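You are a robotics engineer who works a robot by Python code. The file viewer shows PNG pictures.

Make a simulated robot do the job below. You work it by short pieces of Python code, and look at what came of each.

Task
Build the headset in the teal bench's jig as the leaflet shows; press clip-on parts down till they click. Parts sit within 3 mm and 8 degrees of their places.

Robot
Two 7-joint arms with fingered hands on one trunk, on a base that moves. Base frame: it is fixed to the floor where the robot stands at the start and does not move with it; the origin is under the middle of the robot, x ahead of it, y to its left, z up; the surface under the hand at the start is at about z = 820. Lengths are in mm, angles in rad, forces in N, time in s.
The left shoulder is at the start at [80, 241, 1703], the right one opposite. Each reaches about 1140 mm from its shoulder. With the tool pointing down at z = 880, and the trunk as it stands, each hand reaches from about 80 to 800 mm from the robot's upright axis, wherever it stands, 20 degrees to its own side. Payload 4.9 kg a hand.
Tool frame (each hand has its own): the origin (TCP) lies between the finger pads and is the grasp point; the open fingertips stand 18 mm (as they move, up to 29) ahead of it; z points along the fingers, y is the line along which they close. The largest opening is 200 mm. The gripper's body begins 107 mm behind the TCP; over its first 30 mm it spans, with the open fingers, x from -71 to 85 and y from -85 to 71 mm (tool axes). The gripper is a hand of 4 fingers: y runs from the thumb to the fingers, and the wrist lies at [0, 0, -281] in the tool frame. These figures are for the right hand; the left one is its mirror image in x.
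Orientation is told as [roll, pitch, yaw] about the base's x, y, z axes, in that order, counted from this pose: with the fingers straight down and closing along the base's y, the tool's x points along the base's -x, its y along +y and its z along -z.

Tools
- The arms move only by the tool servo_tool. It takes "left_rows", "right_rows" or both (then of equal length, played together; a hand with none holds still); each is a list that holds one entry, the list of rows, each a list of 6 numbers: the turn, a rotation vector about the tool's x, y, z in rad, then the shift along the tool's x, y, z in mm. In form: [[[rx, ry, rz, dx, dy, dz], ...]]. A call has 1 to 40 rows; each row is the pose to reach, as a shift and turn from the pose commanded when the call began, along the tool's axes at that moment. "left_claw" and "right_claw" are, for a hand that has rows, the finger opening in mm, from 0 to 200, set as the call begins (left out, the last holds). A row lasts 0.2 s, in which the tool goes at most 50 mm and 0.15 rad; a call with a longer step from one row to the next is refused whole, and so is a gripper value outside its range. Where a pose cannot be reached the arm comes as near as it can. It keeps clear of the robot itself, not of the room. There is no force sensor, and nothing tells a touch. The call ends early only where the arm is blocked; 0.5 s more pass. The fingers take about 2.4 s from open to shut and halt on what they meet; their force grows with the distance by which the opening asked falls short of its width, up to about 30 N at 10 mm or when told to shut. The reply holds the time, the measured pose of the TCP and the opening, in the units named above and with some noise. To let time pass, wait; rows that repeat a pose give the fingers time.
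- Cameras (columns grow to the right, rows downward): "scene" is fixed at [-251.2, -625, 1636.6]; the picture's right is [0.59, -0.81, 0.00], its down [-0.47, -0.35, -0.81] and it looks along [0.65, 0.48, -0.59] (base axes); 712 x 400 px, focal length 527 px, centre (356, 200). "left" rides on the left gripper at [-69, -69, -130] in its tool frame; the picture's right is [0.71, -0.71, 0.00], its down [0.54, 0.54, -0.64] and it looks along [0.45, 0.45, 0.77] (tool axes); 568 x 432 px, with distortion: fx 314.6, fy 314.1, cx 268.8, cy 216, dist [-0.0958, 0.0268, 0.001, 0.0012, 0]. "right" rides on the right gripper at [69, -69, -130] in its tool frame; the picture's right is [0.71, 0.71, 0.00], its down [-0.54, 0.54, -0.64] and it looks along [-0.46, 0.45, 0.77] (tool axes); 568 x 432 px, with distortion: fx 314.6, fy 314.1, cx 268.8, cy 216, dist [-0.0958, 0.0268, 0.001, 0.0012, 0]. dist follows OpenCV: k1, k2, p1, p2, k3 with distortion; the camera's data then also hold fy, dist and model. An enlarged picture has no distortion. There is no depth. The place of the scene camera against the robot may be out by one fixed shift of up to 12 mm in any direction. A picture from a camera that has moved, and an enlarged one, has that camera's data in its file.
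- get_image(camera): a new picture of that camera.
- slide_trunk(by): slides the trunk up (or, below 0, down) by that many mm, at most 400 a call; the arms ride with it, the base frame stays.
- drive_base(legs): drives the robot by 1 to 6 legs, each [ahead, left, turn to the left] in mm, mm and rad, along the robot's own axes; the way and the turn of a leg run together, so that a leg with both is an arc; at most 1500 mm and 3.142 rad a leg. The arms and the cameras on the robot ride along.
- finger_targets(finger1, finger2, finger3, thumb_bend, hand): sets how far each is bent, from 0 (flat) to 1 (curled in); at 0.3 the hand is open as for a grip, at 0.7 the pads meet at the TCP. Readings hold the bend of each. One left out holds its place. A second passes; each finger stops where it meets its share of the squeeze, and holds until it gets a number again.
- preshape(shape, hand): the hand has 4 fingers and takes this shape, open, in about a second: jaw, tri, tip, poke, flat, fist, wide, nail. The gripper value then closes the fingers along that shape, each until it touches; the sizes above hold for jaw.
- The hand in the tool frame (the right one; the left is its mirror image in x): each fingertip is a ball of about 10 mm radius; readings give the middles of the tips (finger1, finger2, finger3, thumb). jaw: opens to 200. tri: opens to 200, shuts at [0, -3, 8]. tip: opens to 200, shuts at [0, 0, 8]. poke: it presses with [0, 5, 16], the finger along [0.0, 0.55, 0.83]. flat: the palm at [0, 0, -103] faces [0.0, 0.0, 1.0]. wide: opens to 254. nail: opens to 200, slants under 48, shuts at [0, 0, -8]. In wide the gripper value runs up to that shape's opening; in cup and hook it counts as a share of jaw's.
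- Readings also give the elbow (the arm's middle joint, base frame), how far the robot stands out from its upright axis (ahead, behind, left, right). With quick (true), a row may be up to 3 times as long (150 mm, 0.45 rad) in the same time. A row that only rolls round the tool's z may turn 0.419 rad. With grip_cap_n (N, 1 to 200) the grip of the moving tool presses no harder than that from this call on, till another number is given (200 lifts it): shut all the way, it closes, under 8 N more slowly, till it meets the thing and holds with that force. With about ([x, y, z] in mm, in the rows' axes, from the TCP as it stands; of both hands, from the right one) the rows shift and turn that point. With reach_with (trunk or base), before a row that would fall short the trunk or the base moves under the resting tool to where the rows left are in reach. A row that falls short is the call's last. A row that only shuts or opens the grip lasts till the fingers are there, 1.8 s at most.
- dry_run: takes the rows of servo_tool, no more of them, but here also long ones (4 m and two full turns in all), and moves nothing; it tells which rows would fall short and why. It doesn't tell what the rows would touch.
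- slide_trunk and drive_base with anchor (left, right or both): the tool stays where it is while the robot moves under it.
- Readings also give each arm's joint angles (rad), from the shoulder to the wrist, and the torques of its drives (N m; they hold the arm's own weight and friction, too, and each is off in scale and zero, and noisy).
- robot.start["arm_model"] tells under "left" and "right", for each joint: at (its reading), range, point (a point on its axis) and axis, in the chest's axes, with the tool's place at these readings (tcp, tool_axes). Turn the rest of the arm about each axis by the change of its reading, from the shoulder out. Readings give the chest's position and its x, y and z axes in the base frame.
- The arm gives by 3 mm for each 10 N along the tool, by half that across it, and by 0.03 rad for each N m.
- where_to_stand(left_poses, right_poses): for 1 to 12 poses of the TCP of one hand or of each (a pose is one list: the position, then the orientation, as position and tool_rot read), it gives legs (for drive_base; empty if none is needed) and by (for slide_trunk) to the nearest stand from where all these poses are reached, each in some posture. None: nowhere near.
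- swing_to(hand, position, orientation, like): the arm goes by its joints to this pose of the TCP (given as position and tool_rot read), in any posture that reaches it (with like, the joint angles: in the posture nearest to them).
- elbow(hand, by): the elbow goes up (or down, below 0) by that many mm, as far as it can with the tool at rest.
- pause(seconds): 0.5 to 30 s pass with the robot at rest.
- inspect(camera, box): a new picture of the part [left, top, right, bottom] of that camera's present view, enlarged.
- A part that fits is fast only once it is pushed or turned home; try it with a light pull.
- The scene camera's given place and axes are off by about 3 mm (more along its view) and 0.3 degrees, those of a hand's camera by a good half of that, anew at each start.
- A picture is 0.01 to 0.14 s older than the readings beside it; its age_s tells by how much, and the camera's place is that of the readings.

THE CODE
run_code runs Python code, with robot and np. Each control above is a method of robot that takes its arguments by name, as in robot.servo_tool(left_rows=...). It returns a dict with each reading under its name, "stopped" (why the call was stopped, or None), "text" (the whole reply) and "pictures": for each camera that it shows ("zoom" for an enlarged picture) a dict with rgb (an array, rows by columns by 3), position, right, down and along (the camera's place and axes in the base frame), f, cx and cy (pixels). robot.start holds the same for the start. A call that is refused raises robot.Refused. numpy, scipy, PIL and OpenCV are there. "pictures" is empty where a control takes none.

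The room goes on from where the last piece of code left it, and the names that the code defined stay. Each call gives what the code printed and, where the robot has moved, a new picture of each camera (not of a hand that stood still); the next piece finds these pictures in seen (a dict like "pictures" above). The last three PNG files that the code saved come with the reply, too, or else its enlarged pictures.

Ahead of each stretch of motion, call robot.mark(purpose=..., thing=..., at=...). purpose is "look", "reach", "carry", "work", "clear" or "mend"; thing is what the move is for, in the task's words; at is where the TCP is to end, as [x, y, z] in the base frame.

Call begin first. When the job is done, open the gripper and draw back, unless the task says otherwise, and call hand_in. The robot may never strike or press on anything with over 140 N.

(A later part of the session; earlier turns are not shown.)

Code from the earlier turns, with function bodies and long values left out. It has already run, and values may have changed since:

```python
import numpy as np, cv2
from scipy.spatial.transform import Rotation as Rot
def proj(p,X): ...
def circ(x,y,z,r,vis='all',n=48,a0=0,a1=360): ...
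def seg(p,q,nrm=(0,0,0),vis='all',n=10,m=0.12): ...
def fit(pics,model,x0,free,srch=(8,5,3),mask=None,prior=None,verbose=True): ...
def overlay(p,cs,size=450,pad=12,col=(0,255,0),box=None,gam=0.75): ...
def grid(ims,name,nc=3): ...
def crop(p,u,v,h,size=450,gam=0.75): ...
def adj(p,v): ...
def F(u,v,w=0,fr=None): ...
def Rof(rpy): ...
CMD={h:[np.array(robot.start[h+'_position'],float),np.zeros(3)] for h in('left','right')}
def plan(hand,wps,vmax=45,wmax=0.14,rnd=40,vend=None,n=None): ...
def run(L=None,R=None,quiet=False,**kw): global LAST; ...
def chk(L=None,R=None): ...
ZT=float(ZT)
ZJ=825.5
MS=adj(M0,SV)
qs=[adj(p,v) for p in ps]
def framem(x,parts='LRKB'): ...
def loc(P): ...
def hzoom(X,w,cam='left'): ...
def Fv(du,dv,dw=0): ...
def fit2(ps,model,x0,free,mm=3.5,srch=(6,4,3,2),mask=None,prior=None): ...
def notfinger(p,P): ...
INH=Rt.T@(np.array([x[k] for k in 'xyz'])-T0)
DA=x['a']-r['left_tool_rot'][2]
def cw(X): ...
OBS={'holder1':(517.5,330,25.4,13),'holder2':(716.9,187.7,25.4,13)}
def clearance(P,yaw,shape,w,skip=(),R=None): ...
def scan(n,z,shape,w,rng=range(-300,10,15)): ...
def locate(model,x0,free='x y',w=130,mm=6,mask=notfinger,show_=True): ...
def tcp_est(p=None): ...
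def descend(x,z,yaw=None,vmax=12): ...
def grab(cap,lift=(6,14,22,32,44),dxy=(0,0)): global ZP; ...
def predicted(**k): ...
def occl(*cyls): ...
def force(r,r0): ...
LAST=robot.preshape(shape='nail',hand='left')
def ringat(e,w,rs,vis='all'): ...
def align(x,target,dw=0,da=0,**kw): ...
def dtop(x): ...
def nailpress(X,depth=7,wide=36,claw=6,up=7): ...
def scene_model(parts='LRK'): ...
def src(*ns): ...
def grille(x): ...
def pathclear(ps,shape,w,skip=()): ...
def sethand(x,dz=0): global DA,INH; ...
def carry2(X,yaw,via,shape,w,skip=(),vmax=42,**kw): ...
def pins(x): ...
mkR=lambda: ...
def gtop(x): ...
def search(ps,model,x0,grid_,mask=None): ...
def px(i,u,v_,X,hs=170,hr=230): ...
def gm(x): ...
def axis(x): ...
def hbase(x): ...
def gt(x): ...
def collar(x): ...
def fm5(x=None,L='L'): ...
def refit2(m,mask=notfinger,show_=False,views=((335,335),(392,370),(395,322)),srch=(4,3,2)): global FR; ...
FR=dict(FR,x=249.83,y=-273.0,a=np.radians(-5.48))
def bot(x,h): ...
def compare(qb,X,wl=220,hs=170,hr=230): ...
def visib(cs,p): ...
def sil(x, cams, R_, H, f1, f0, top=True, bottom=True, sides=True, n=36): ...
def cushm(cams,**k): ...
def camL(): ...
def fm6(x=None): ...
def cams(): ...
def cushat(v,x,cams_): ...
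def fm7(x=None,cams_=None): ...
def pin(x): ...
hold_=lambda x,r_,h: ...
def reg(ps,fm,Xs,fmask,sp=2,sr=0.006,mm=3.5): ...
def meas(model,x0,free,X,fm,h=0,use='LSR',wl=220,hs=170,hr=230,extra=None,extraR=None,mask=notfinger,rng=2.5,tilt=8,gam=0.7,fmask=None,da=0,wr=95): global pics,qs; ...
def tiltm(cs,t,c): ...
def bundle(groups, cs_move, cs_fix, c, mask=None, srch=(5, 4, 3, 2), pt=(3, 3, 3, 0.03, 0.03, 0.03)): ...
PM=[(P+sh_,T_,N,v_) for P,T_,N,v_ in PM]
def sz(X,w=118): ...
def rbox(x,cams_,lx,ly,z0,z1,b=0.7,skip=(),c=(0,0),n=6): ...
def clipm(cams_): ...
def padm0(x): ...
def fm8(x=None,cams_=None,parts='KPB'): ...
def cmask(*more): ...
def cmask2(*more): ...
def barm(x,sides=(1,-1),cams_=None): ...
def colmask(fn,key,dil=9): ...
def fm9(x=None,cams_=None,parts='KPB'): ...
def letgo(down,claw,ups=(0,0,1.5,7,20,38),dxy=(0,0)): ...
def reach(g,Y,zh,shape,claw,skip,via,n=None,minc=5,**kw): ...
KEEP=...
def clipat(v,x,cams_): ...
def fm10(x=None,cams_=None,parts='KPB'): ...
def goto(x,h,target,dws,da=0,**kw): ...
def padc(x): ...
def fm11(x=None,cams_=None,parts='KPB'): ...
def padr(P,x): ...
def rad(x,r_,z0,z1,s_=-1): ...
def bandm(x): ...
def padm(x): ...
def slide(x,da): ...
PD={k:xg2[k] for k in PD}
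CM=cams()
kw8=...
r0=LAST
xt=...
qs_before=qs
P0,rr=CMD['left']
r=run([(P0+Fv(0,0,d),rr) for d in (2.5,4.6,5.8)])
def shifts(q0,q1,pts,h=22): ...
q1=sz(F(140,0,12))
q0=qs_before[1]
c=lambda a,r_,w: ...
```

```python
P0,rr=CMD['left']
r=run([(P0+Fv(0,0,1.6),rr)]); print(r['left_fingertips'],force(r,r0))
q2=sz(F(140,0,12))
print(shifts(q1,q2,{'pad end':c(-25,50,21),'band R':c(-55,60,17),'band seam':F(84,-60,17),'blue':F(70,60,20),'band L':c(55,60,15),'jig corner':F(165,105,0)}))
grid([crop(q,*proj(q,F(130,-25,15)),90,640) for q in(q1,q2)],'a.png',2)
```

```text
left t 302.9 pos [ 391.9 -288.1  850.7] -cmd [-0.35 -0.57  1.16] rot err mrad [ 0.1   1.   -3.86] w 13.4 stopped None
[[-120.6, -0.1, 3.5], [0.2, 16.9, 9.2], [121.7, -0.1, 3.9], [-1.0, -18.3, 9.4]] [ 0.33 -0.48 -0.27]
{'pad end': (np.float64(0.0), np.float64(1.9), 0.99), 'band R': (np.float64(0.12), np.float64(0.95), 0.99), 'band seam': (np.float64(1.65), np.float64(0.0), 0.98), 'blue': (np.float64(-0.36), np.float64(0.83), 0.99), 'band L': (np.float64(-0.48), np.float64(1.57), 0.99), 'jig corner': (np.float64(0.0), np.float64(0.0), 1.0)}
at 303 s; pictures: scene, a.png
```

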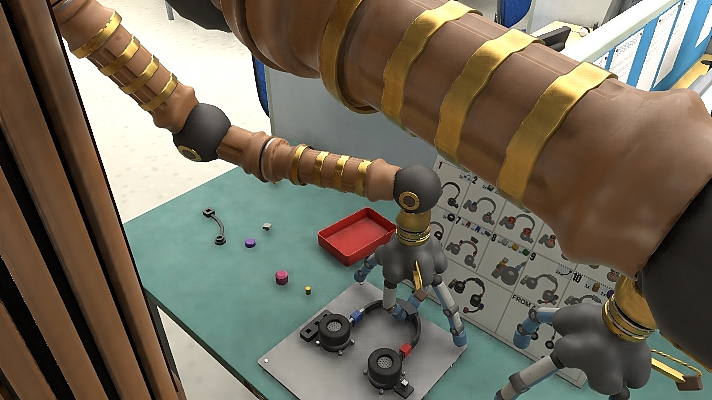

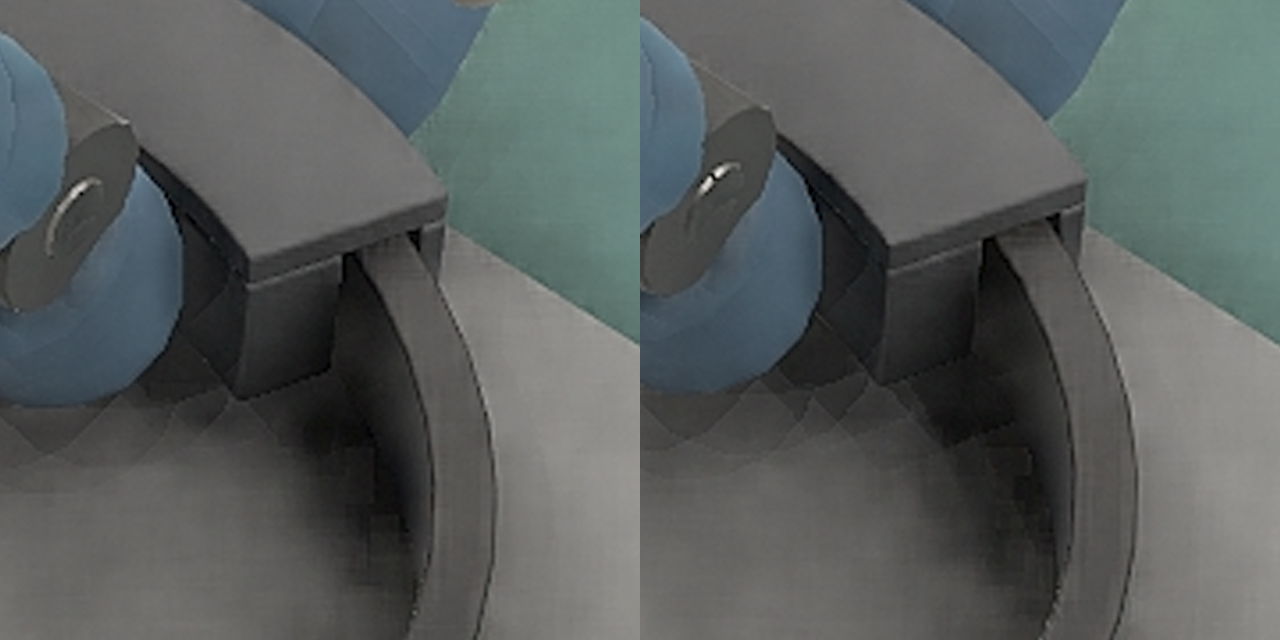

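```python
KD=dict(lx=18,ly=15,h=14.2,hs=6.2,s=7.5,b=1.8)
def keym(cams_,stem=True):
    def m(x):
        cs=rbox(x,cams_,x['lx'],x['ly'],x['hs'],x['h'],x['b'],n=7)
        if stem:
            st=rbox(x,cams_,x['s'],x['s'],0,x['hs']-3.2,0.4,n=4)
            cs+=[c for i,c in enumerate(st) if not(i%12<8 and i%2==1)]
        return cs
    return m
def notunder(x):
    # points of the stem that the cap hides
    def m(p,P):
        Rm=Rot.from_euler('zxy',[x['a'],x.get('tx',0),x.get('ty',0)]).as_matrix(); o_=np.array([x[k] for k in 'xyz'])
        Q=(P-o_)@Rm; d=(np.array(p['position'])-P)@Rm; d/=np.linalg.norm(d,axis=1)[:,None]; ok=np.ones(len(P),bool)
        for t in np.arange(0.5,20,0.5):
            S_=Q+d*t; ok&=~((Q[:,2]<x['hs']-1)&(abs(S_[:,0])<x['lx']/2)&(abs(S_[:,1])<x['ly']/2)&(S_[:,2]>x['hs']))
        return ok
    return m
KP={};ims=[]
for n,a_ in(('kgrey',-69.5),('kyel',13),('kgreen',-53.7)):
    x0=dict(KD,x=OBS[n][0],y=OBS[n][1],z=ZT,a=np.radians(a_)); m=keym([MS['position']])
    x=fit2([MS],m,x0,'x y a',mm=3,mask=notunder(x0)); x=fit([MS],m,x,'x y a lx ly h hs s',mask=notunder(x),srch=(3,2),prior=dict(h=.5,hs=.5,lx=.5,ly=.5,s=1)); KP[n]=x; ims.append(overlay(MS,m(x),480))
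for n in('kgrey','kyel'):
    q=KEEP[n]; m=keym([q['position']]); x=fit2([q],m,dict(KP[n],**KD),'x y a',mm=5,mask=notunder(KP[n])); x=fit([q],m,x,'x y a lx ly h hs',mask=notunder(x),srch=(3,2),prior=dict(h=.5,hs=.5,lx=.5,ly=.5)); ims.append(overlay(q,m(x),480))
qk=hzoom([*OBS['kgrey'][:2],ZT+7],95,'right'); ims.append(crop(qk,*proj(qk,[*OBS['kgrey'][:2],ZT+7]),50,480))
grid(ims,'b.png',3)
```

```text
{'x': 424.5, 'y': 126.37, 'a': np.float64(-70.89)} n 52 inl 0.85
{'x': 424.47, 'y': 126.31, 'a': np.float64(-68.58), 'lx': 17.83, 'ly': 15.66, 'h': 14.58, 'hs': 5.91, 's': 7.56} n 57 inl 0.95
{'x': 582.85, 'y': 250.07, 'a': np.float64(9.98)} n 54 inl 0.80
{'x': 582.92, 'y': 250.15, 'a': np.float64(12.25), 'lx': 17.74, 'ly': 15.47, 'h': 14.54, 'hs': 5.63, 's': 7.55} n 61 inl 0.98
{'x': 720.78, 'y': 77.6, 'a': np.float64(-53.79)} n 53 inl 0.91
{'x': 720.5, 'y': 77.39, 'a': np.float64(-53.72), 'lx': 17.84, 'ly': 15.11, 'h': 14.85, 'hs': 5.65, 's': 7.57} n 58 inl 0.97
{'x': 426.09, 'y': 127.22, 'a': np.float64(-63.03)} n 41 inl 0.73
{'x': 426.12, 'y': 127.34, 'a': np.float64(-68.38), 'lx': 17.86, 'ly': 15.64, 'h': 14.66, 'hs': 5.86} n 55 inl 0.96
{'x': 584.28, 'y': 250.88, 'a': np.float64(10.76)} n 36 inl 0.47
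{'x': 584.11, 'y': 250.95, 'a': np.float64(12.67), 'lx': 18.17, 'ly': 15.03, 'h': 14.53, 'hs': 6.45} n 44 inl 0.95
at 303 s; pictures: b.png
```

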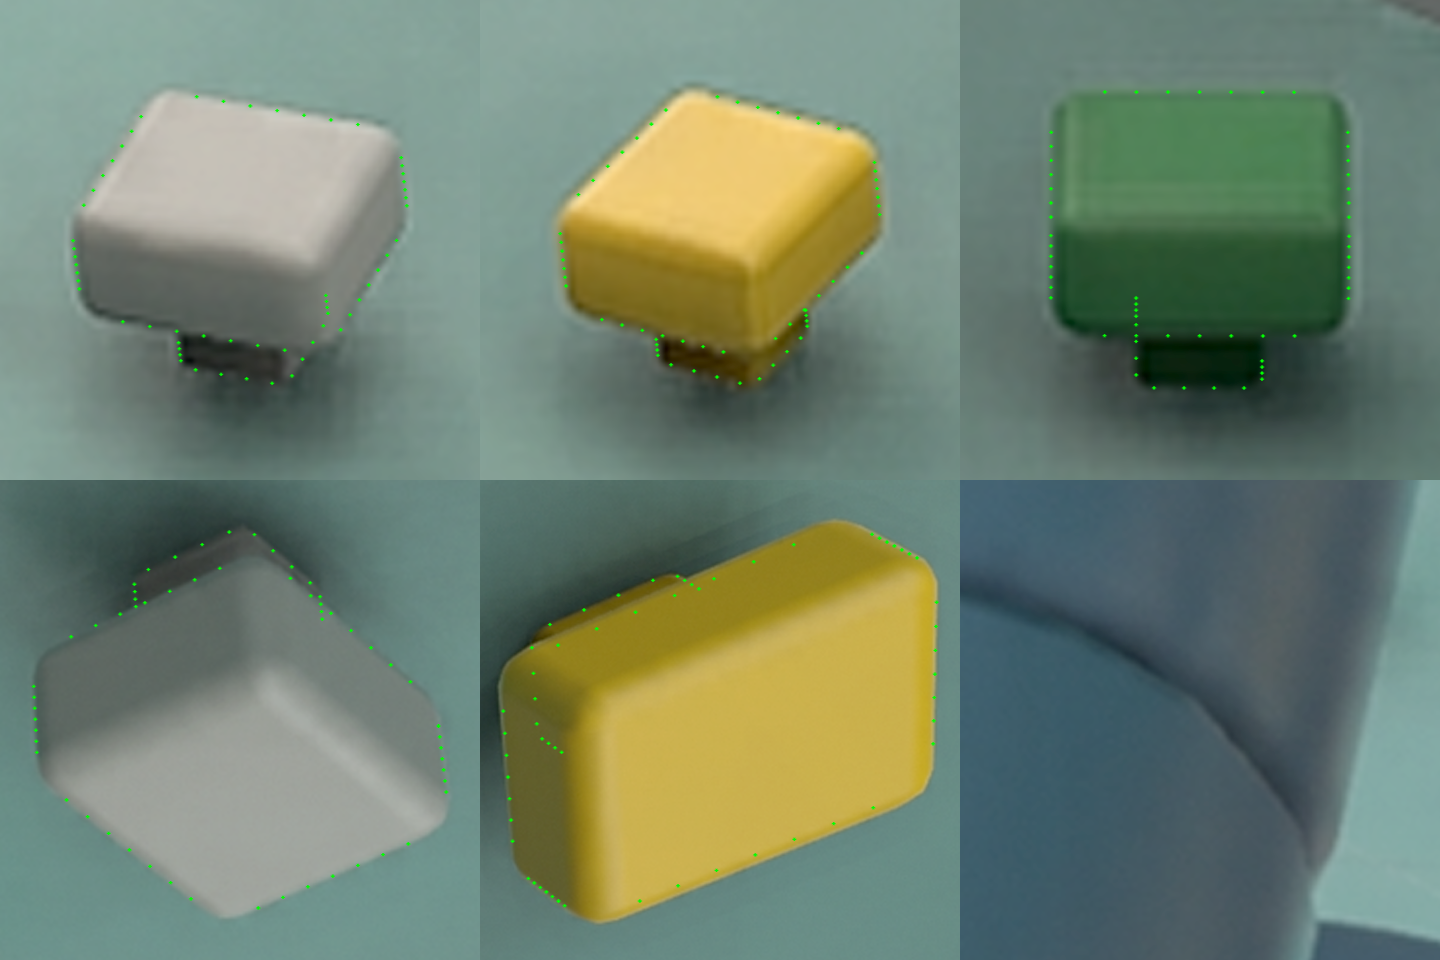

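```python
KD=dict(lx=17.8,ly=15.6,h=14.6,hs=5.8,s=7.55,b=1.8)
# a finer outline of the boom for the clearance test
bp=np.array([OBS[k][:2] for k in('boom1','boom6','boom2','boom3','boom4','boom5')],float)
for i in range(5):
    for t in(0.33,0.67): OBS['boomx%d_%.1f'%(i,t)]=(*(bp[i]*(1-t)+bp[i+1]*t),4,7)
for k in('boom6','boom2','boom3','boom4'): OBS[k]=(*OBS[k][:2],4,7)
for n,rg in(('kgrey',range(-264,-222,3)),('kgreen',range(-260,-228,3)),('kyel',range(-190,-145,4))):
    print(n,np.degrees(KP[n]['a'])-180); scan(n,828.3,'nail',32,rg)
```

```text
kgrey -248.58412405511166
kgrey [(-264, -3.0, 'tray0_0.9'), (-261, -11.0, 'tray0_0.9'), (-258, -12.0, 'tray0_0.9'), (-255, -12.0, 'tray1_0.0'), (-252, -11.0, 'tray1_0.1'), (-249, -12.0, 'tray1_0.1'), (-246, -12.0, 'boom2'), (-243, -12.0, 'boomx2_0.3'), (-240, -10.0, 'boomx2_0.7'), (-237, -8.0, 'boomx2_0.7'), (-234, -4.0, 'boom3'), (-231, -3.0, 'boomx3_0.3'), (-228, -2.0, 'boomx3_0.7'), (-225, -2.0, 'boomx3_0.7')]
kgreen -233.7177279029973
kgreen [(-260, -7.0, 'wall'), (-257, -6.0, 'wall'), (-254, -4.0, 'wall'), (-251, -3.0, 'wall'), (-248, -1.0, 'wall'), (-245, -6.0, 'wall'), (-242, -12.0, 'wall'), (-239, -19.0, 'wall'), (-236, -25.0, 'wall'), (-233, -30.0, 'wall'), (-230, -36.0, 'wall')]
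kyel -167.75277354614568
kyel [(-190, 30.0, 'boom1'), (-186, 32.0, 'boom1'), (-182, 36.0, 'boom1'), (-178, 42.0, 'boom1'), (-174, 48.0, 'boom2'), (-170, 51.0, 'boom2'), (-166, 56.0, 'boom2'), (-162, 57.0, 'kgrey'), (-158, 49.0, 'kgrey'), (-154, 42.0, 'kgrey'), (-150, 36.0, 'kgrey'), (-146, 32.0, 'kgrey')]
at 303 s; pictures: none, as the robot has not moved
```

```python
robot.mark(purpose='clear',thing='headband pad',at=[352,-190,912])
P0,rr=CMD['left']
r=run([(P0+[0,0,-1.8],rr),(P0+[0,0,-3],rr)]); P0,rr=CMD['left']
E=(np.array([352,-190,912.]),rr+[0,0,-0.3])
ps=[(P0,rr),(P0,rr),(P0+[0,0,1.5],rr),(P0+[0,0,7],rr),(P0+[0,0,19],rr),(P0+[-2,3,37],rr),(P0+[-9,17,53],rr+[0,0,-0.04]),(P0+[-22,48,63],rr+[0,0,-0.14]),(P0+[-34,80,67],rr+[0,0,-0.24]),E]
cl=pathclear(ps,'tip',60); print(min(cl),clearance(E[0],E[1][2],'tip',200))
r=run(ps,left_claw=60,grip_cap_n=20)
g=dict(KP['kgrey'],**KD); Y=np.radians(-236)
robot.mark(purpose='reach',thing='grey key',at=[g['x'],g['y'],828])
r=robot.preshape(shape='nail',hand='left')
r=reach(g,Y,852,'nail',32,('kgrey',),[],n=19,minc=3,left_claw=32,grip_cap_n=20)
xg=locate(keym([camL()]),g,'x y a',w=110,mask=lambda p,P:notunder(g)(p,P)&notfinger(p,P)); print(tcp_est())
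```

```text
left t 303.7 pos [ 391.5 -288.8  848.1] -cmd [-0.75 -1.27  1.56] rot err mrad [ 0.1   1.   -3.86] w 13.3 stopped None
(18.0, 'leaflet') (33.0, 'leaflet')
left t 307.4 pos [ 352.4 -190.8  913.6] -cmd [ 0.4 -0.8  1.6] rot err mrad [-6.16 -1.74 -4.85] w 60.2 stopped None
19 rows (10.0, 'boomx2_0.7') every row is in reach
left t 312.7 pos [426.3 125.4 852.3] -cmd [-1.47 -1.51  1.3 ] rot err mrad [-2.79  4.15 -4.21] w 31.8 stopped None
[[-144.3, 0.2, -12.8], [0.5, 26.3, -8.3], [144.1, -0.7, -11.2], [0.3, -24.5, -8.1]]
{'x': 425.36, 'y': 127.01, 'a': np.float64(-67.88)} n 33 inl 0.97
[426.62 126.02 852.37]
at 313 s; pictures: scene, left, a.png
```

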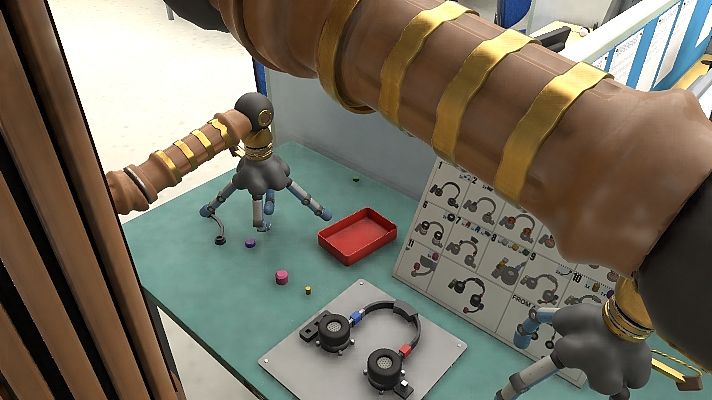

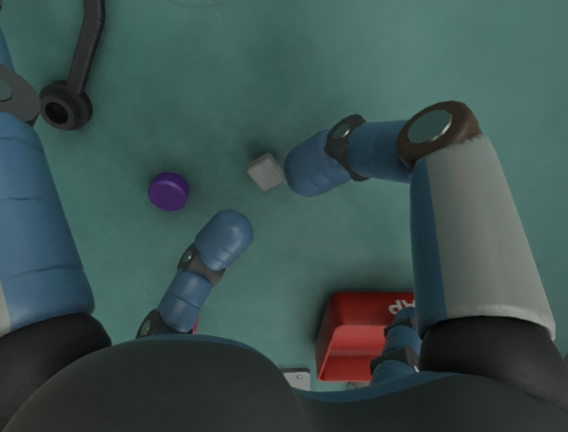

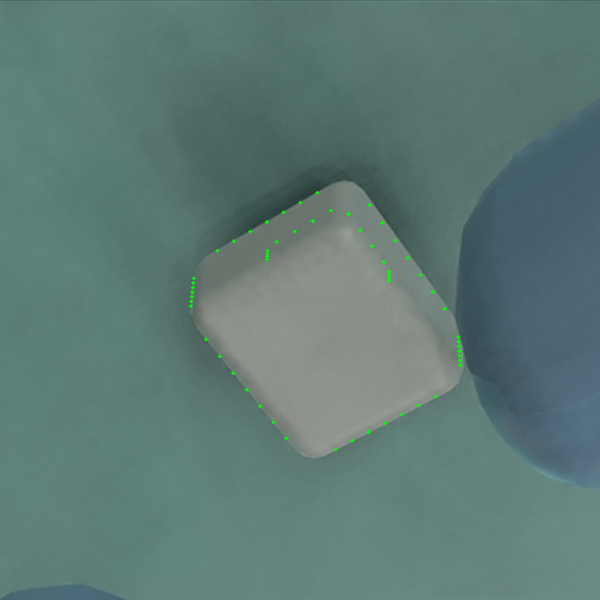

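```python
KEEP['boom5b']=hzoom([*OBS['boom5'][:2],ZT+6],100); KEEP['capb']=hzoom([*OBS['cap'][:2],ZT+6],100)
def padat(x): return padm(dict(PD,a=x['a'],**dict(zip('xyz',F(144.2,0,2.6,x)))))
def fm12(x=None,cams_=None,parts='KPB'):
    x=x or FR; return fm11(x,cams_,parts)+padat(x)[:2]
PF=refit2(lambda x:fm12(x,CM[1:]),occl((*F(0,-60)[:2],27,ZJ,ZJ+39),(*F(0,60)[:2],27,ZJ,ZJ+39)),True)
ex_=Rof(CMD['left'][1])[:,0]
r=descend(dict(x=xg['x']-1.0*ex_[0],y=xg['y']-1.0*ex_[1]),828.9,vmax=9)
print(tcp_est())
grab(3); OBS.pop('kgrey')
kmask=lambda x:(lambda p,P:notunder(x)(p,P)&notfinger(p,P))
qL=hzoom([xg['x'],xg['y'],ZT+8],110); qS=sz([xg['x'],xg['y'],ZT+8])
m=keym([qL['position']],False); x1=search([qL],m,xg,dict(x=np.arange(-2,2.1,0.5),y=np.arange(-2,2.1,0.5),a=np.radians(np.arange(-4,17,2.))),notfinger)
x1=fit([qL],m,x1,'x y a',mask=notfinger,srch=(5,3,2)); sethand(x1)
grid([overlay(qL,m(x1),640,box=(284,216,216)),crop(qS,*proj(qS,[xg['x'],xg['y'],ZT+8]),90,640)],'a.png',2)
```

```text
{'x': 248.13, 'y': -272.46, 'a': np.float64(-5.34)} n 454 inl 0.86
left t 314.2 pos [425.6 127.2 829.5] -cmd [-0.35 -1.53  1.97] rot err mrad [-0.85  3.05 -0.21] w 31.8 stopped None
[424.91 127.46 828.64]
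left t 315.7 pos [425.7 127.5 829.6] -cmd [-0.25 -1.23  2.07] rot err mrad [-0.85  3.05 -0.21] w 13.7 stopped None
[[-138.1, -0.3, -7.0], [0.5, 17.8, -7.8], [138.0, 0.0, -8.5], [0.2, -14.7, -7.5]] [-1.36, 4.91, -2.43, 8.48, -0.34, 0.0, 0.08]
{'x': 425.05, 'y': 125.47, 'a': np.float64(-66.3)} n 19 inl 0.58
in hand [1.84 1.14 9.45] 169.70399156268655
at 316 s; pictures: scene, left, b.png, a.png
```

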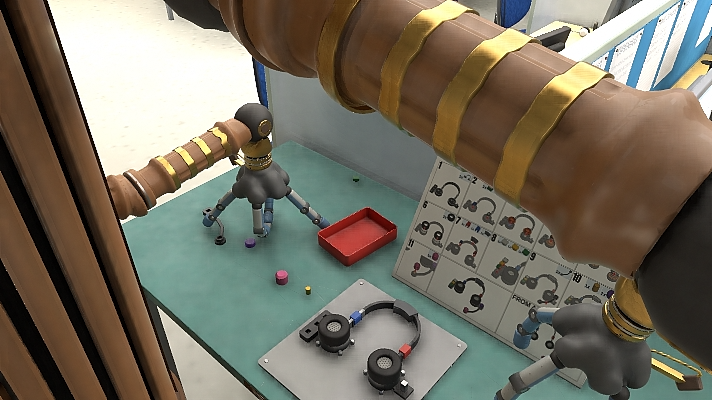

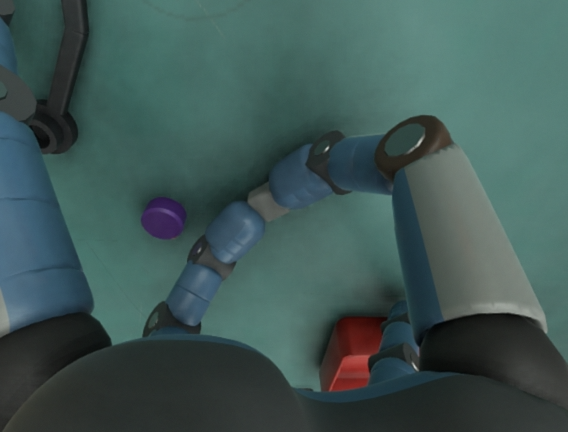

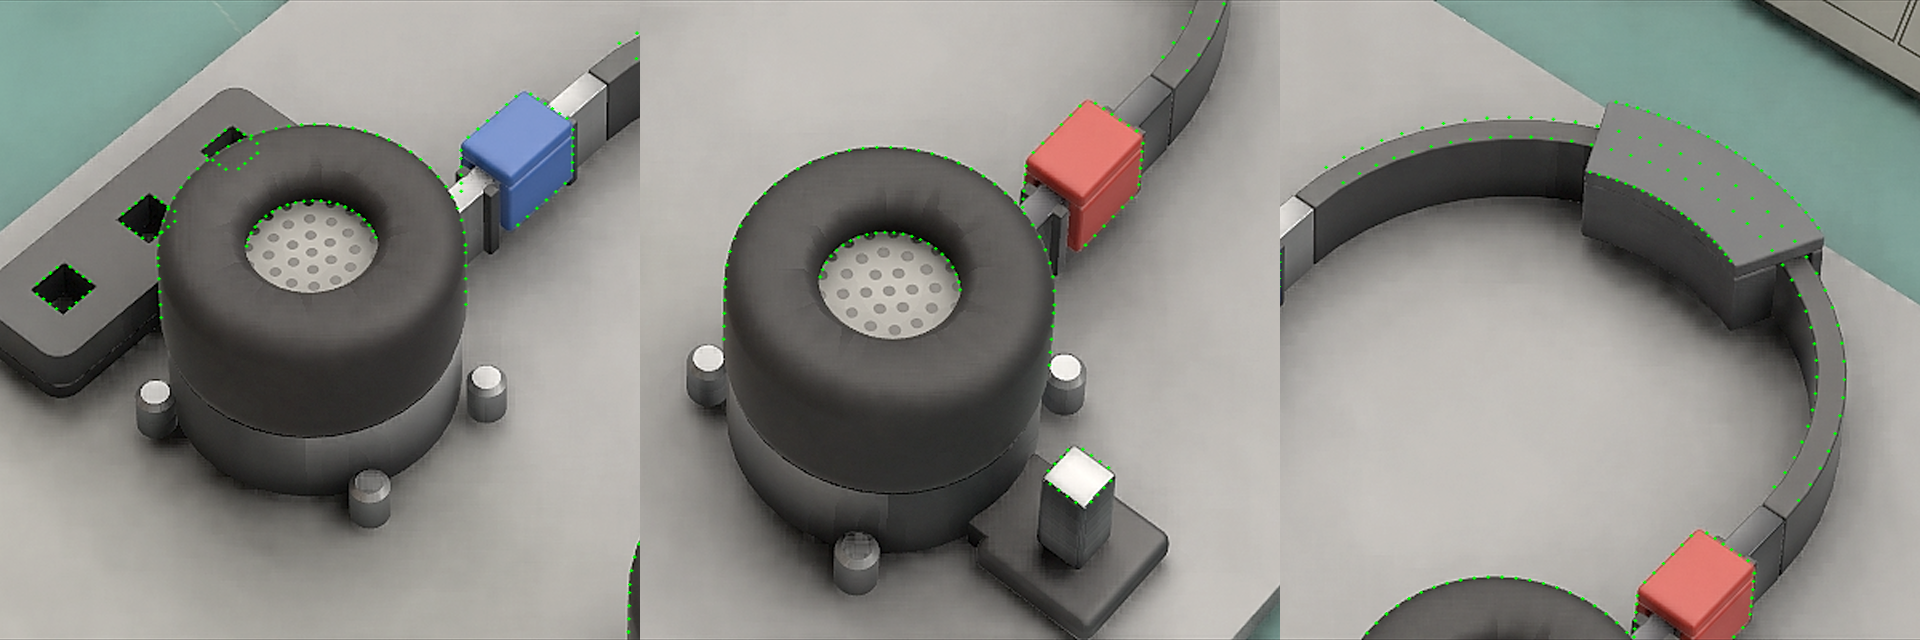

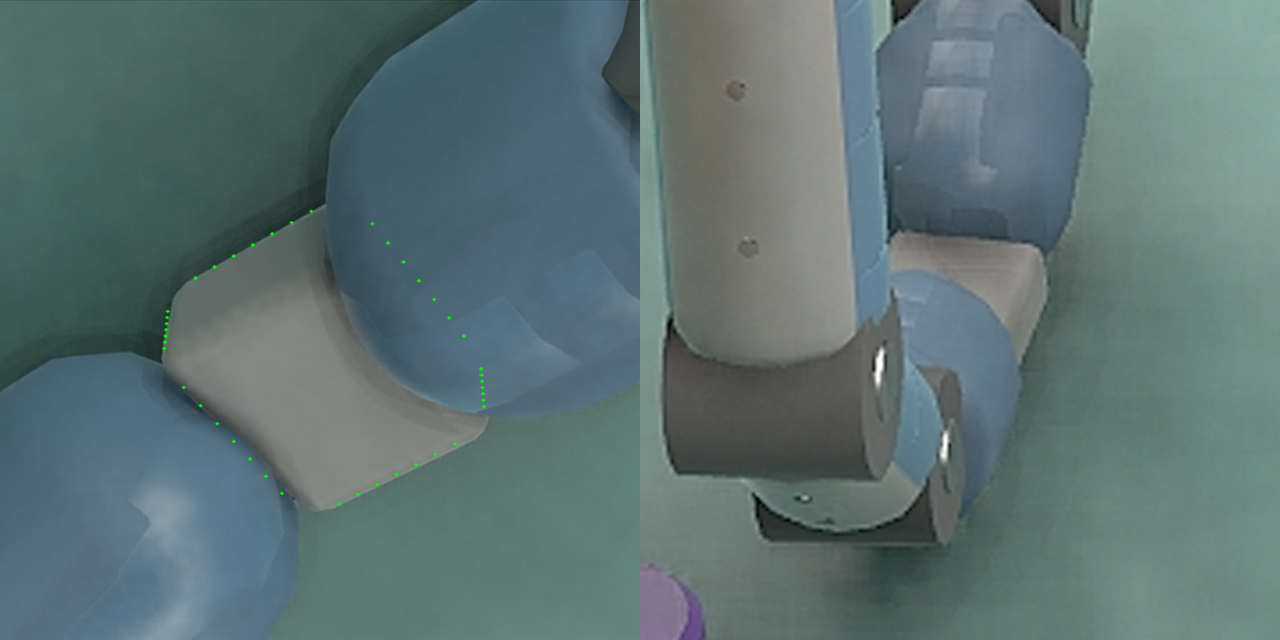

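```python
X=F(24,105.93,16.0); robot.mark(purpose='carry',thing='grey key',at=[float(v) for v in X+[0,0,3]])
P0,rr=CMD['left']; Y=FR['a']-np.pi/2-DA; print(np.degrees(Y))
rr1=np.array([0,0,Y]); P=cw(X)-Rof(rr1)@INH
ps=[(P0+[0,0,4],rr),(P0+[0,0,12],rr)]; sv=CMD['left']; CMD['left']=[ps[-1][0],rr]
ps+=plan('left',[(P0+[-3,-3,75],rr),(np.r_[P[:2]+[8,14],P[2]+58],rr1),(P+[0,0,11],rr1)],vmax=42,rnd=45)+[(P+[0,0,4.5],rr1),(P+[0,0,1.2],rr1),(P,rr1)]; CMD['left']=sv
cl=pathclear(ps,'nail',16); print(len(ps),cl,chk(ps)[:22])
```

```text
-265.0447208067701
17 [(-4.0, 'boomx2_0.7'), (1.0, 'boomx2_0.7'), (13.0, 'tray1_0.2'), (31.0, 'tray1_0.1'), (35.0, 'tray1_0.1'), (36.0, 'tray0_0.5'), (38.0, 'tray0_0.1'), (53.0, 'tray0_0.0'), (64.0, 'foam'), (58.0, 'stackL'), (44.0, 'stackL'), (31.0, 'stackL'), (9.0, 'stackL'), (0.0, 'stackL'), (-0.0, 'stackL'), (-0.0, 'stackL'), (-0.0, 'stackL')] every row is in reach
at 316 s; pictures: scene
```

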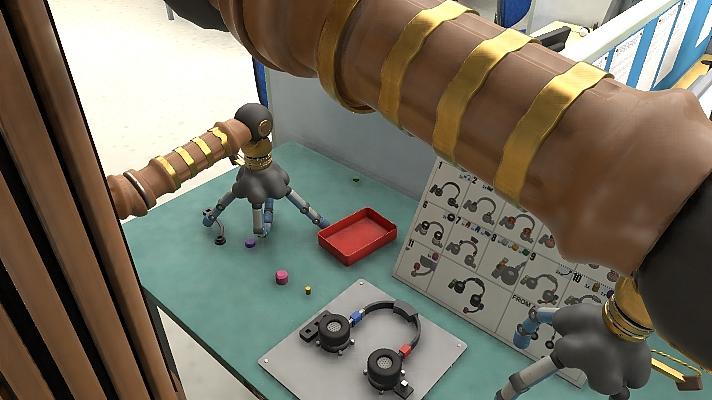

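```python
def keycarry(X,Y,via,**kw):
    P0,rr=CMD['left']; rr1=np.array([0,0,Y]); P=cw(X)-Rof(rr1)@INH
    ps=[(P0+[0,0,4],rr),(P0+[0,0,12],rr)]; sv=CMD['left']; CMD['left']=[ps[-1][0],rr]
    ps+=plan('left',via+[(np.r_[P[:2]+[6,16],P[2]+58],rr1),(P+[0.3,2,11],rr1)],vmax=42,rnd=45)+[(P+[0,0.8,4.5],rr1),(P+[0,0.2,1.2],rr1),(P,rr1)]; CMD['left']=sv
    cl=pathclear(ps,'nail',16); c=chk(ps); print(len(ps),cl[2:],c[:22])
    if 'every row' not in c: raise Exception(c)
    r=run(ps,**kw); print(r['left_fingertips']); return r
r=keycarry(X,Y-np.radians(2),[(P0+[-3,-3,75],rr)])
CM=cams()
KPD=dict(kl=76,kw=25,kr=5)
xp_=predicted(**KD); xp_['a']=CMD['left'][1][2]+DA
kwk=dict(extra=[F(0,60,30),F(-10,106,12),F(60,60,18),F(100,20,18)],extraR=[F(30,-70,20),F(50,60,20)],wl=130,hs=90,hr=130,gam=0.65,fmask=cmask2())
def kmask2(x): 
    c_=cmask2(); n_=notunder(x); return lambda p,P:c_(p,P)&n_(p,P)
xt=meas(keym(CM,False),xp_,'x y z a',F(24,106,22),fm12()+PM,use='LS',da=4,mask=kmask2(xp_),**kwk)
```

```text
17 [(13.0, 'tray1_0.2'), (31.0, 'tray1_0.1'), (35.0, 'tray1_0.1'), (36.0, 'tray0_0.5'), (39.0, 'tray0_0.1'), (54.0, 'tray0_0.0'), (64.0, 'foam'), (54.0, 'stackL'), (40.0, 'stackL'), (33.0, 'stackL'), (11.0, 'stackL'), (3.0, 'stackL'), (1.0, 'stackL'), (1.0, 'stackL'), (1.0, 'stackL')] every row is in reach

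left t 319.6 pos [ 285.1 -168.3  851.2] -cmd [-1.53 -0.77  1.05] rot err mrad [-1.   -0.05  0.62] w 13.3 stopped None
[[-131.8, 0.5, -4.1], [0.5, 17.8, -7.8], [131.2, 0.3, -1.9], [0.2, -16.9, -7.8]]
reg [-2.35  0.17 -0.56] [-1.44 -6.17 -3.37] 159
reg [-1.6   0.57  1.04] [ 1.02 -9.03 -2.03] 332
{'x': 282.76, 'y': -169.07, 'z': 841.63, 'a': np.float64(-98.91)} n 42 inl 0.83
origin [ 24.86 106.16  16.13] bottom [ 24.86 106.16  16.13] turn -93.57
at 320 s; pictures: scene, left, a.png
```

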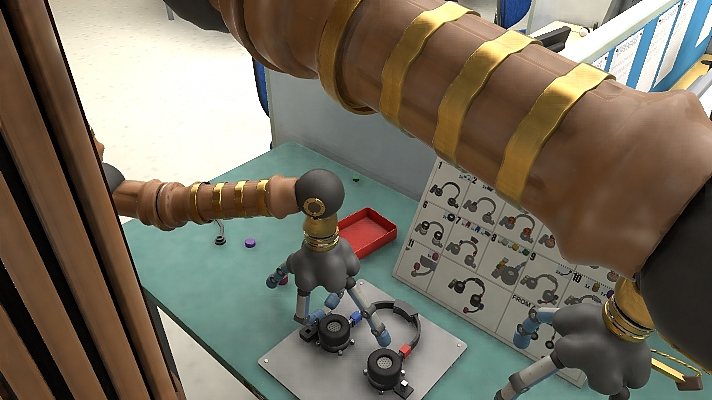

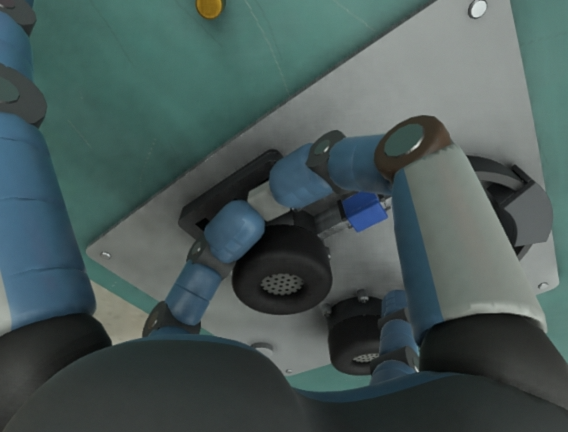

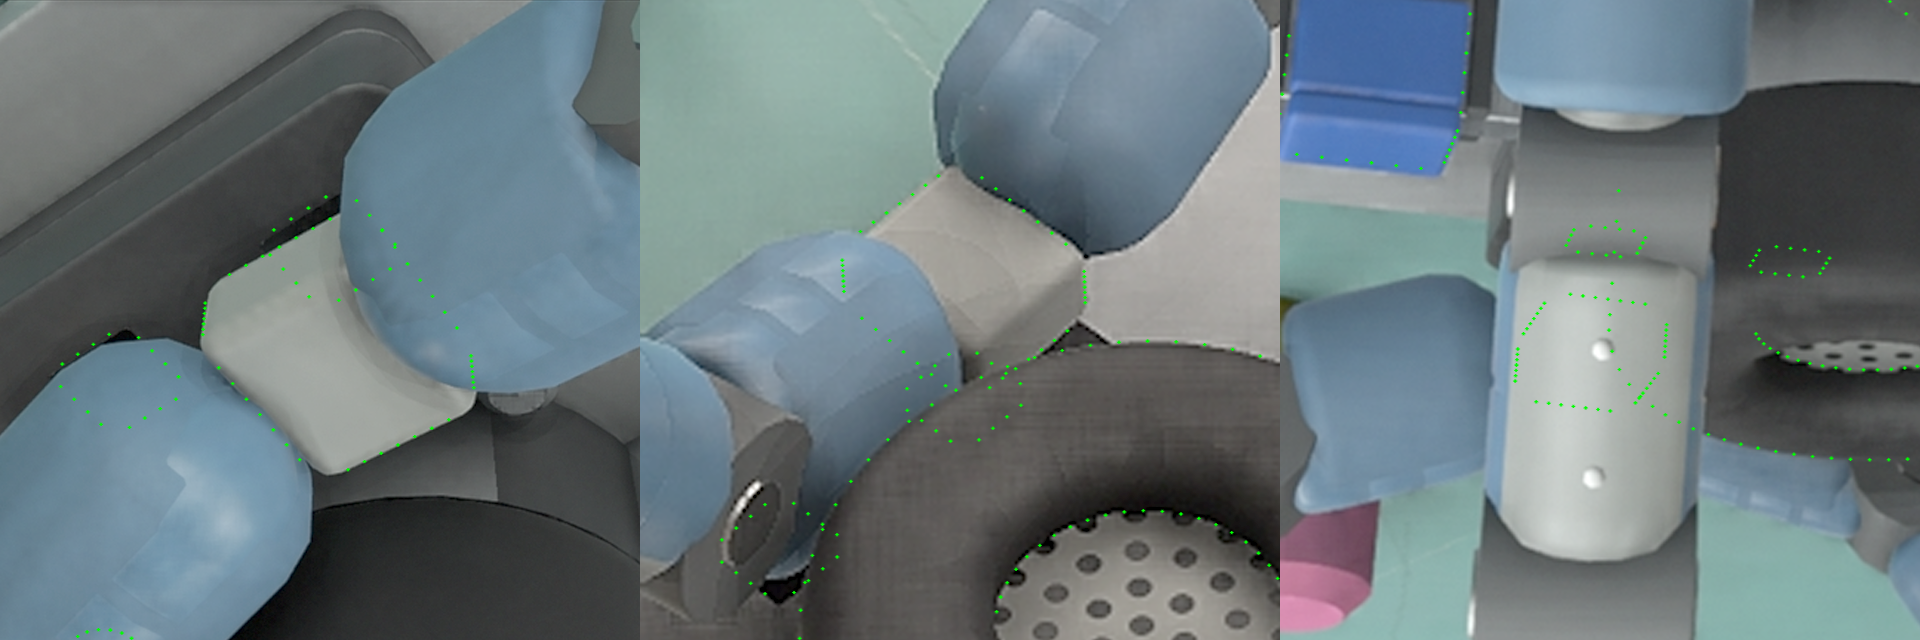

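```python
def keypadm(x):
    f=lambda u,v,w:F(u,v,w,x); a=np.degrees(x['a']); L_,W_,r_,h=x['kl']/2,x['kw']/2,x['kr'],x['kt']; U=f(1,0,0)-f(0,0,0); V=f(0,1,0)-f(0,0,0); kv=x['kv']; out=[]
    for s_ in(-1,1):
        out.append(seg(f(-L_+r_,kv+s_*W_,h),f(L_-r_,kv+s_*W_,h),s_*V,'all',22,0.03)); out.append(seg(f(s_*L_,kv-W_+r_,h),f(s_*L_,kv+W_-r_,h),s_*U,'all',6,0.1))
    for su,sv_,a0 in((1,1,0),(-1,1,90),(-1,-1,180),(1,-1,270)): out.append(circ(*f(su*(L_-r_),kv+sv_*(W_-r_),h),r_,'all',4,a+a0+11,a+a0+101))
    return out
mk=occl((*F(0,60)[:2],30,ZJ,ZJ+43))
xk=fit([PF[0]],keypadm,dict(FR,kl=76,kw=25,kr=5,kt=11.7),'kl kw kr',srch=(10,6,4,2),mask=mk)
KPD={k:xk[k] for k in('kl','kw','kr','kt')}
q=hzoom(F(0,106,12),230); qa=adj(q,np.r_[-2.35,0.17,-0.56,-0.00144,-0.00617,-0.00337])
grid([overlay(PF[0],keypadm(xk)+framem(FR,'K'),700),overlay(qa,keypadm(xk)+framem(FR,'K'),700,gam=0.55)],'b.png',2)
```

```text
{'kl': 75.64, 'kw': 25.58, 'kr': 4.78} n 52 inl 1.00
at 320 s; pictures: b.png
```

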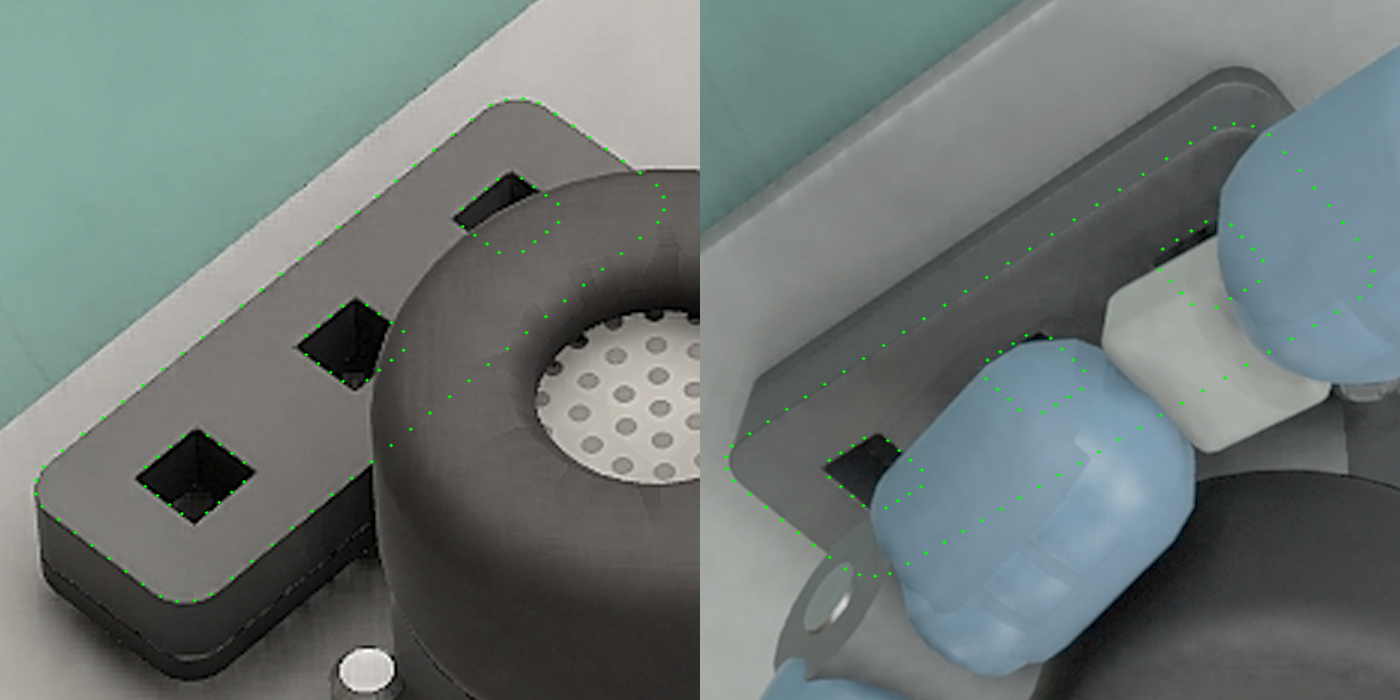

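```python
def fm13(x=None,cams_=None,parts='KPB'):
    x=x or FR; y=dict(x,**KPD)
    return fm12(x,cams_,parts)+keypadm(y)+[circ(*F(0,v,17.9,x),29.0,'near',n=60) for v in(-60,60)]
def fmk(xk_): 
    c_=cmask2((xk_['x'],xk_['y'],10.5,xk_['z']+6,xk_['z']+14)); return c_
kwk.update(fmask=fmk(xt))
xt=meas(keym(CM,False),xt,'x y z a',F(24,106,22),fm13()+PM,use='LS',da=3,rng=1.5,mask=kmask2(xt),**kwk)
x2=fit(qs[:2],keym(CM,False),xt,'x y z a tx ty',mask=kmask2(xt),srch=(4,3,2)); print(loc(bot(x2,0)),loc(bot(x2,-10)))
grid([overlay(qs[0],keym(CM,False)(x2),800,pad=50),overlay(qs[1],keym(CM,False)(x2),800,pad=30)],'b.png',2)
```

```text
reg [-1.39  0.54 -0.87] [-1.   -0.4  -2.35] 244
reg [-1.01  0.72  1.05] [ 0.8  -8.72 -0.69] 462
{'x': 282.89, 'y': -168.89, 'z': 841.32, 'a': np.float64(-98.35)} n 40 inl 0.85
origin [ 24.97 106.35  15.82] bottom [ 24.97 106.35  15.82] turn -93.01
{'x': 283.13, 'y': -169.48, 'z': 841.26, 'a': np.float64(-97.72), 'tx': np.float64(-3.01), 'ty': np.float64(-1.6)} n 39 inl 0.95
[ 25.27 105.79  15.76] [ 24.94 106.29  25.74]
at 320 s; pictures: a.png, b.png
```

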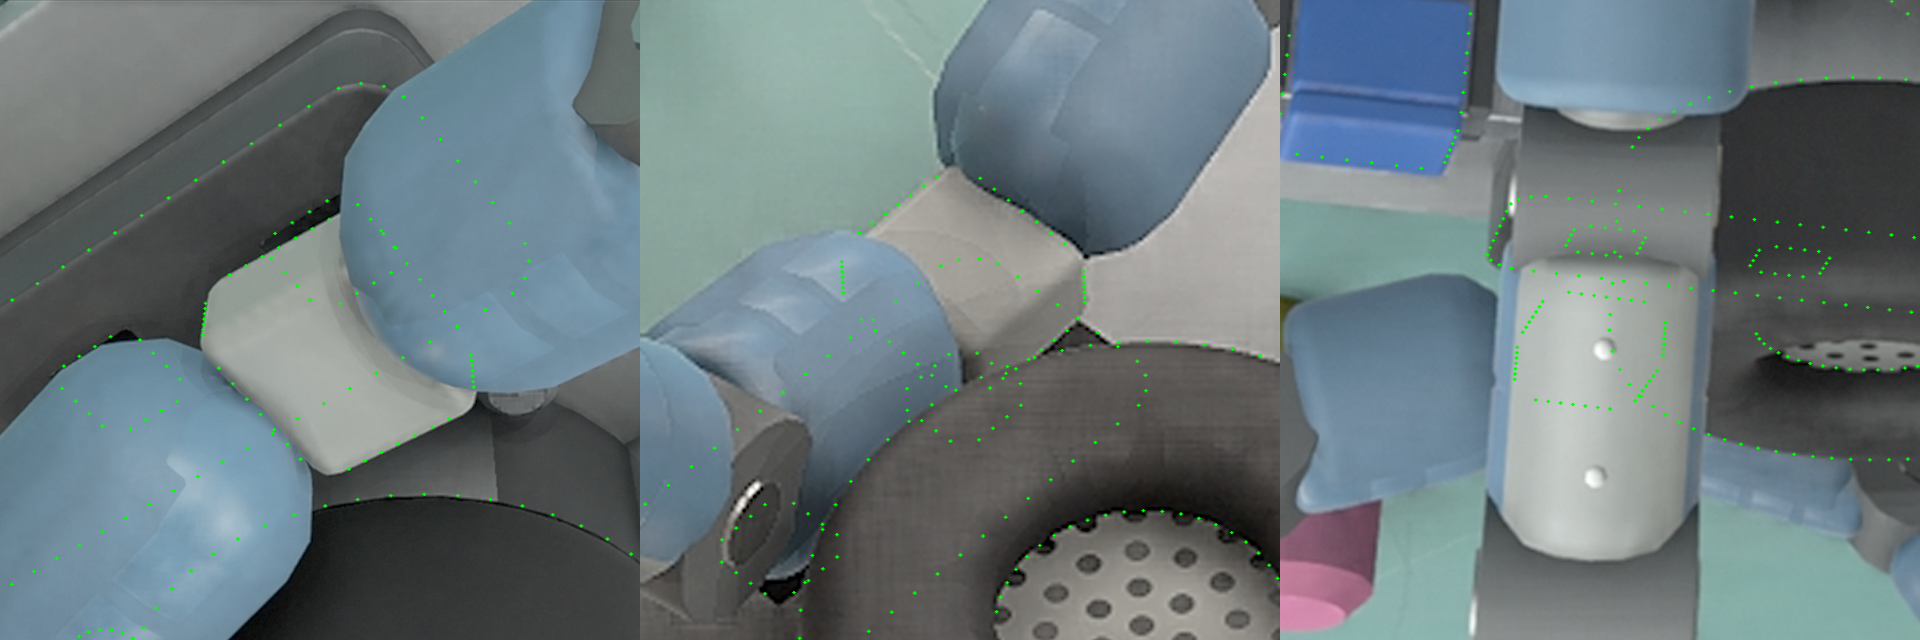

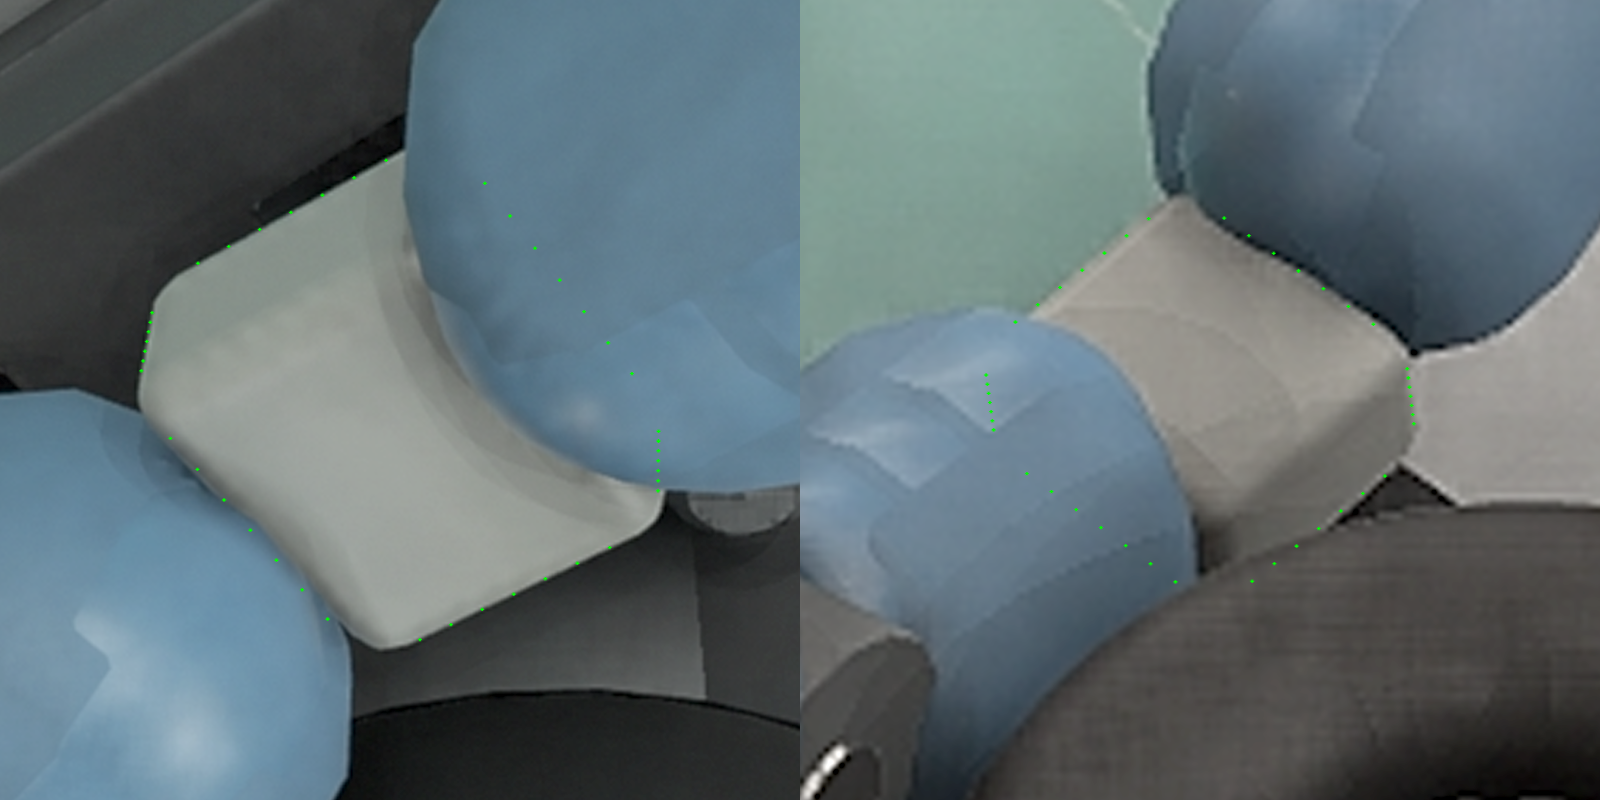

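```python
r0=LAST
xt=dict(x2,tx=x2['tx']*0.7,ty=x2['ty']*0.7,x=(2*x2['x']+xt['x'])/3,y=(2*x2['y']+xt['y'])/3)
xt=goto(xt,0,(24.0,105.95),[-0.8,-2.0],da=1.0)
kwk.update(fmask=fmk(xt))
def kmeas(xt,u):
    xa=meas(keym(CM,False),xt,'x y z a',F(u,106,20),fm13()+PM,use='LS',rng=1.5,mask=kmask2(xt),**kwk)
    x2=fit(qs[:2],keym(CM,False),xa,'x y z a tx ty',mask=kmask2(xa),srch=(4,3,2),prior=dict(tx=0.05,ty=0.05)); print('stem',loc(bot(x2,0)),'cap',loc(bot(x2,-10)),'turn',round(np.degrees(x2['a']-FR['a']),1)); return x2
xt=kmeas(xt,24)
```

```text
shift [-1.17 -0.03]
left t 320.2 pos [ 283.2 -169.2  850.5] -cmd [-2.26 -1.75  2.35] rot err mrad [ 1.86  2.13 -1.83] w 13.5 stopped None
[[-131.8, 0.5, -4.1], [0.5, 17.8, -7.8], [131.2, 0.3, -1.9], [0.5, -15.0, -8.7]] force [ 0.05 -0.11 -0.52]
reg [-1.29  0.77 -0.76] [-2.38  2.21 -1.84] 240
reg [-1.07  0.72  1.72] [-0.59 -9.04 -0.77] 455
{'x': 281.34, 'y': -169.51, 'z': 840.89, 'a': np.float64(-96.6)} n 41 inl 0.93
origin [ 23.49 105.59  15.39] bottom [ 23.49 105.59  15.39] turn -91.26
{'x': 281.63, 'y': -169.54, 'z': 840.81, 'a': np.float64(-95.62), 'tx': np.float64(-1.97), 'ty': np.float64(-3.01)} n 42 inl 0.93
stem [ 23.78 105.59  15.31] cap [ 23.22 105.89  25.29] turn -90.3
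at 320 s; pictures: scene, a.png
```

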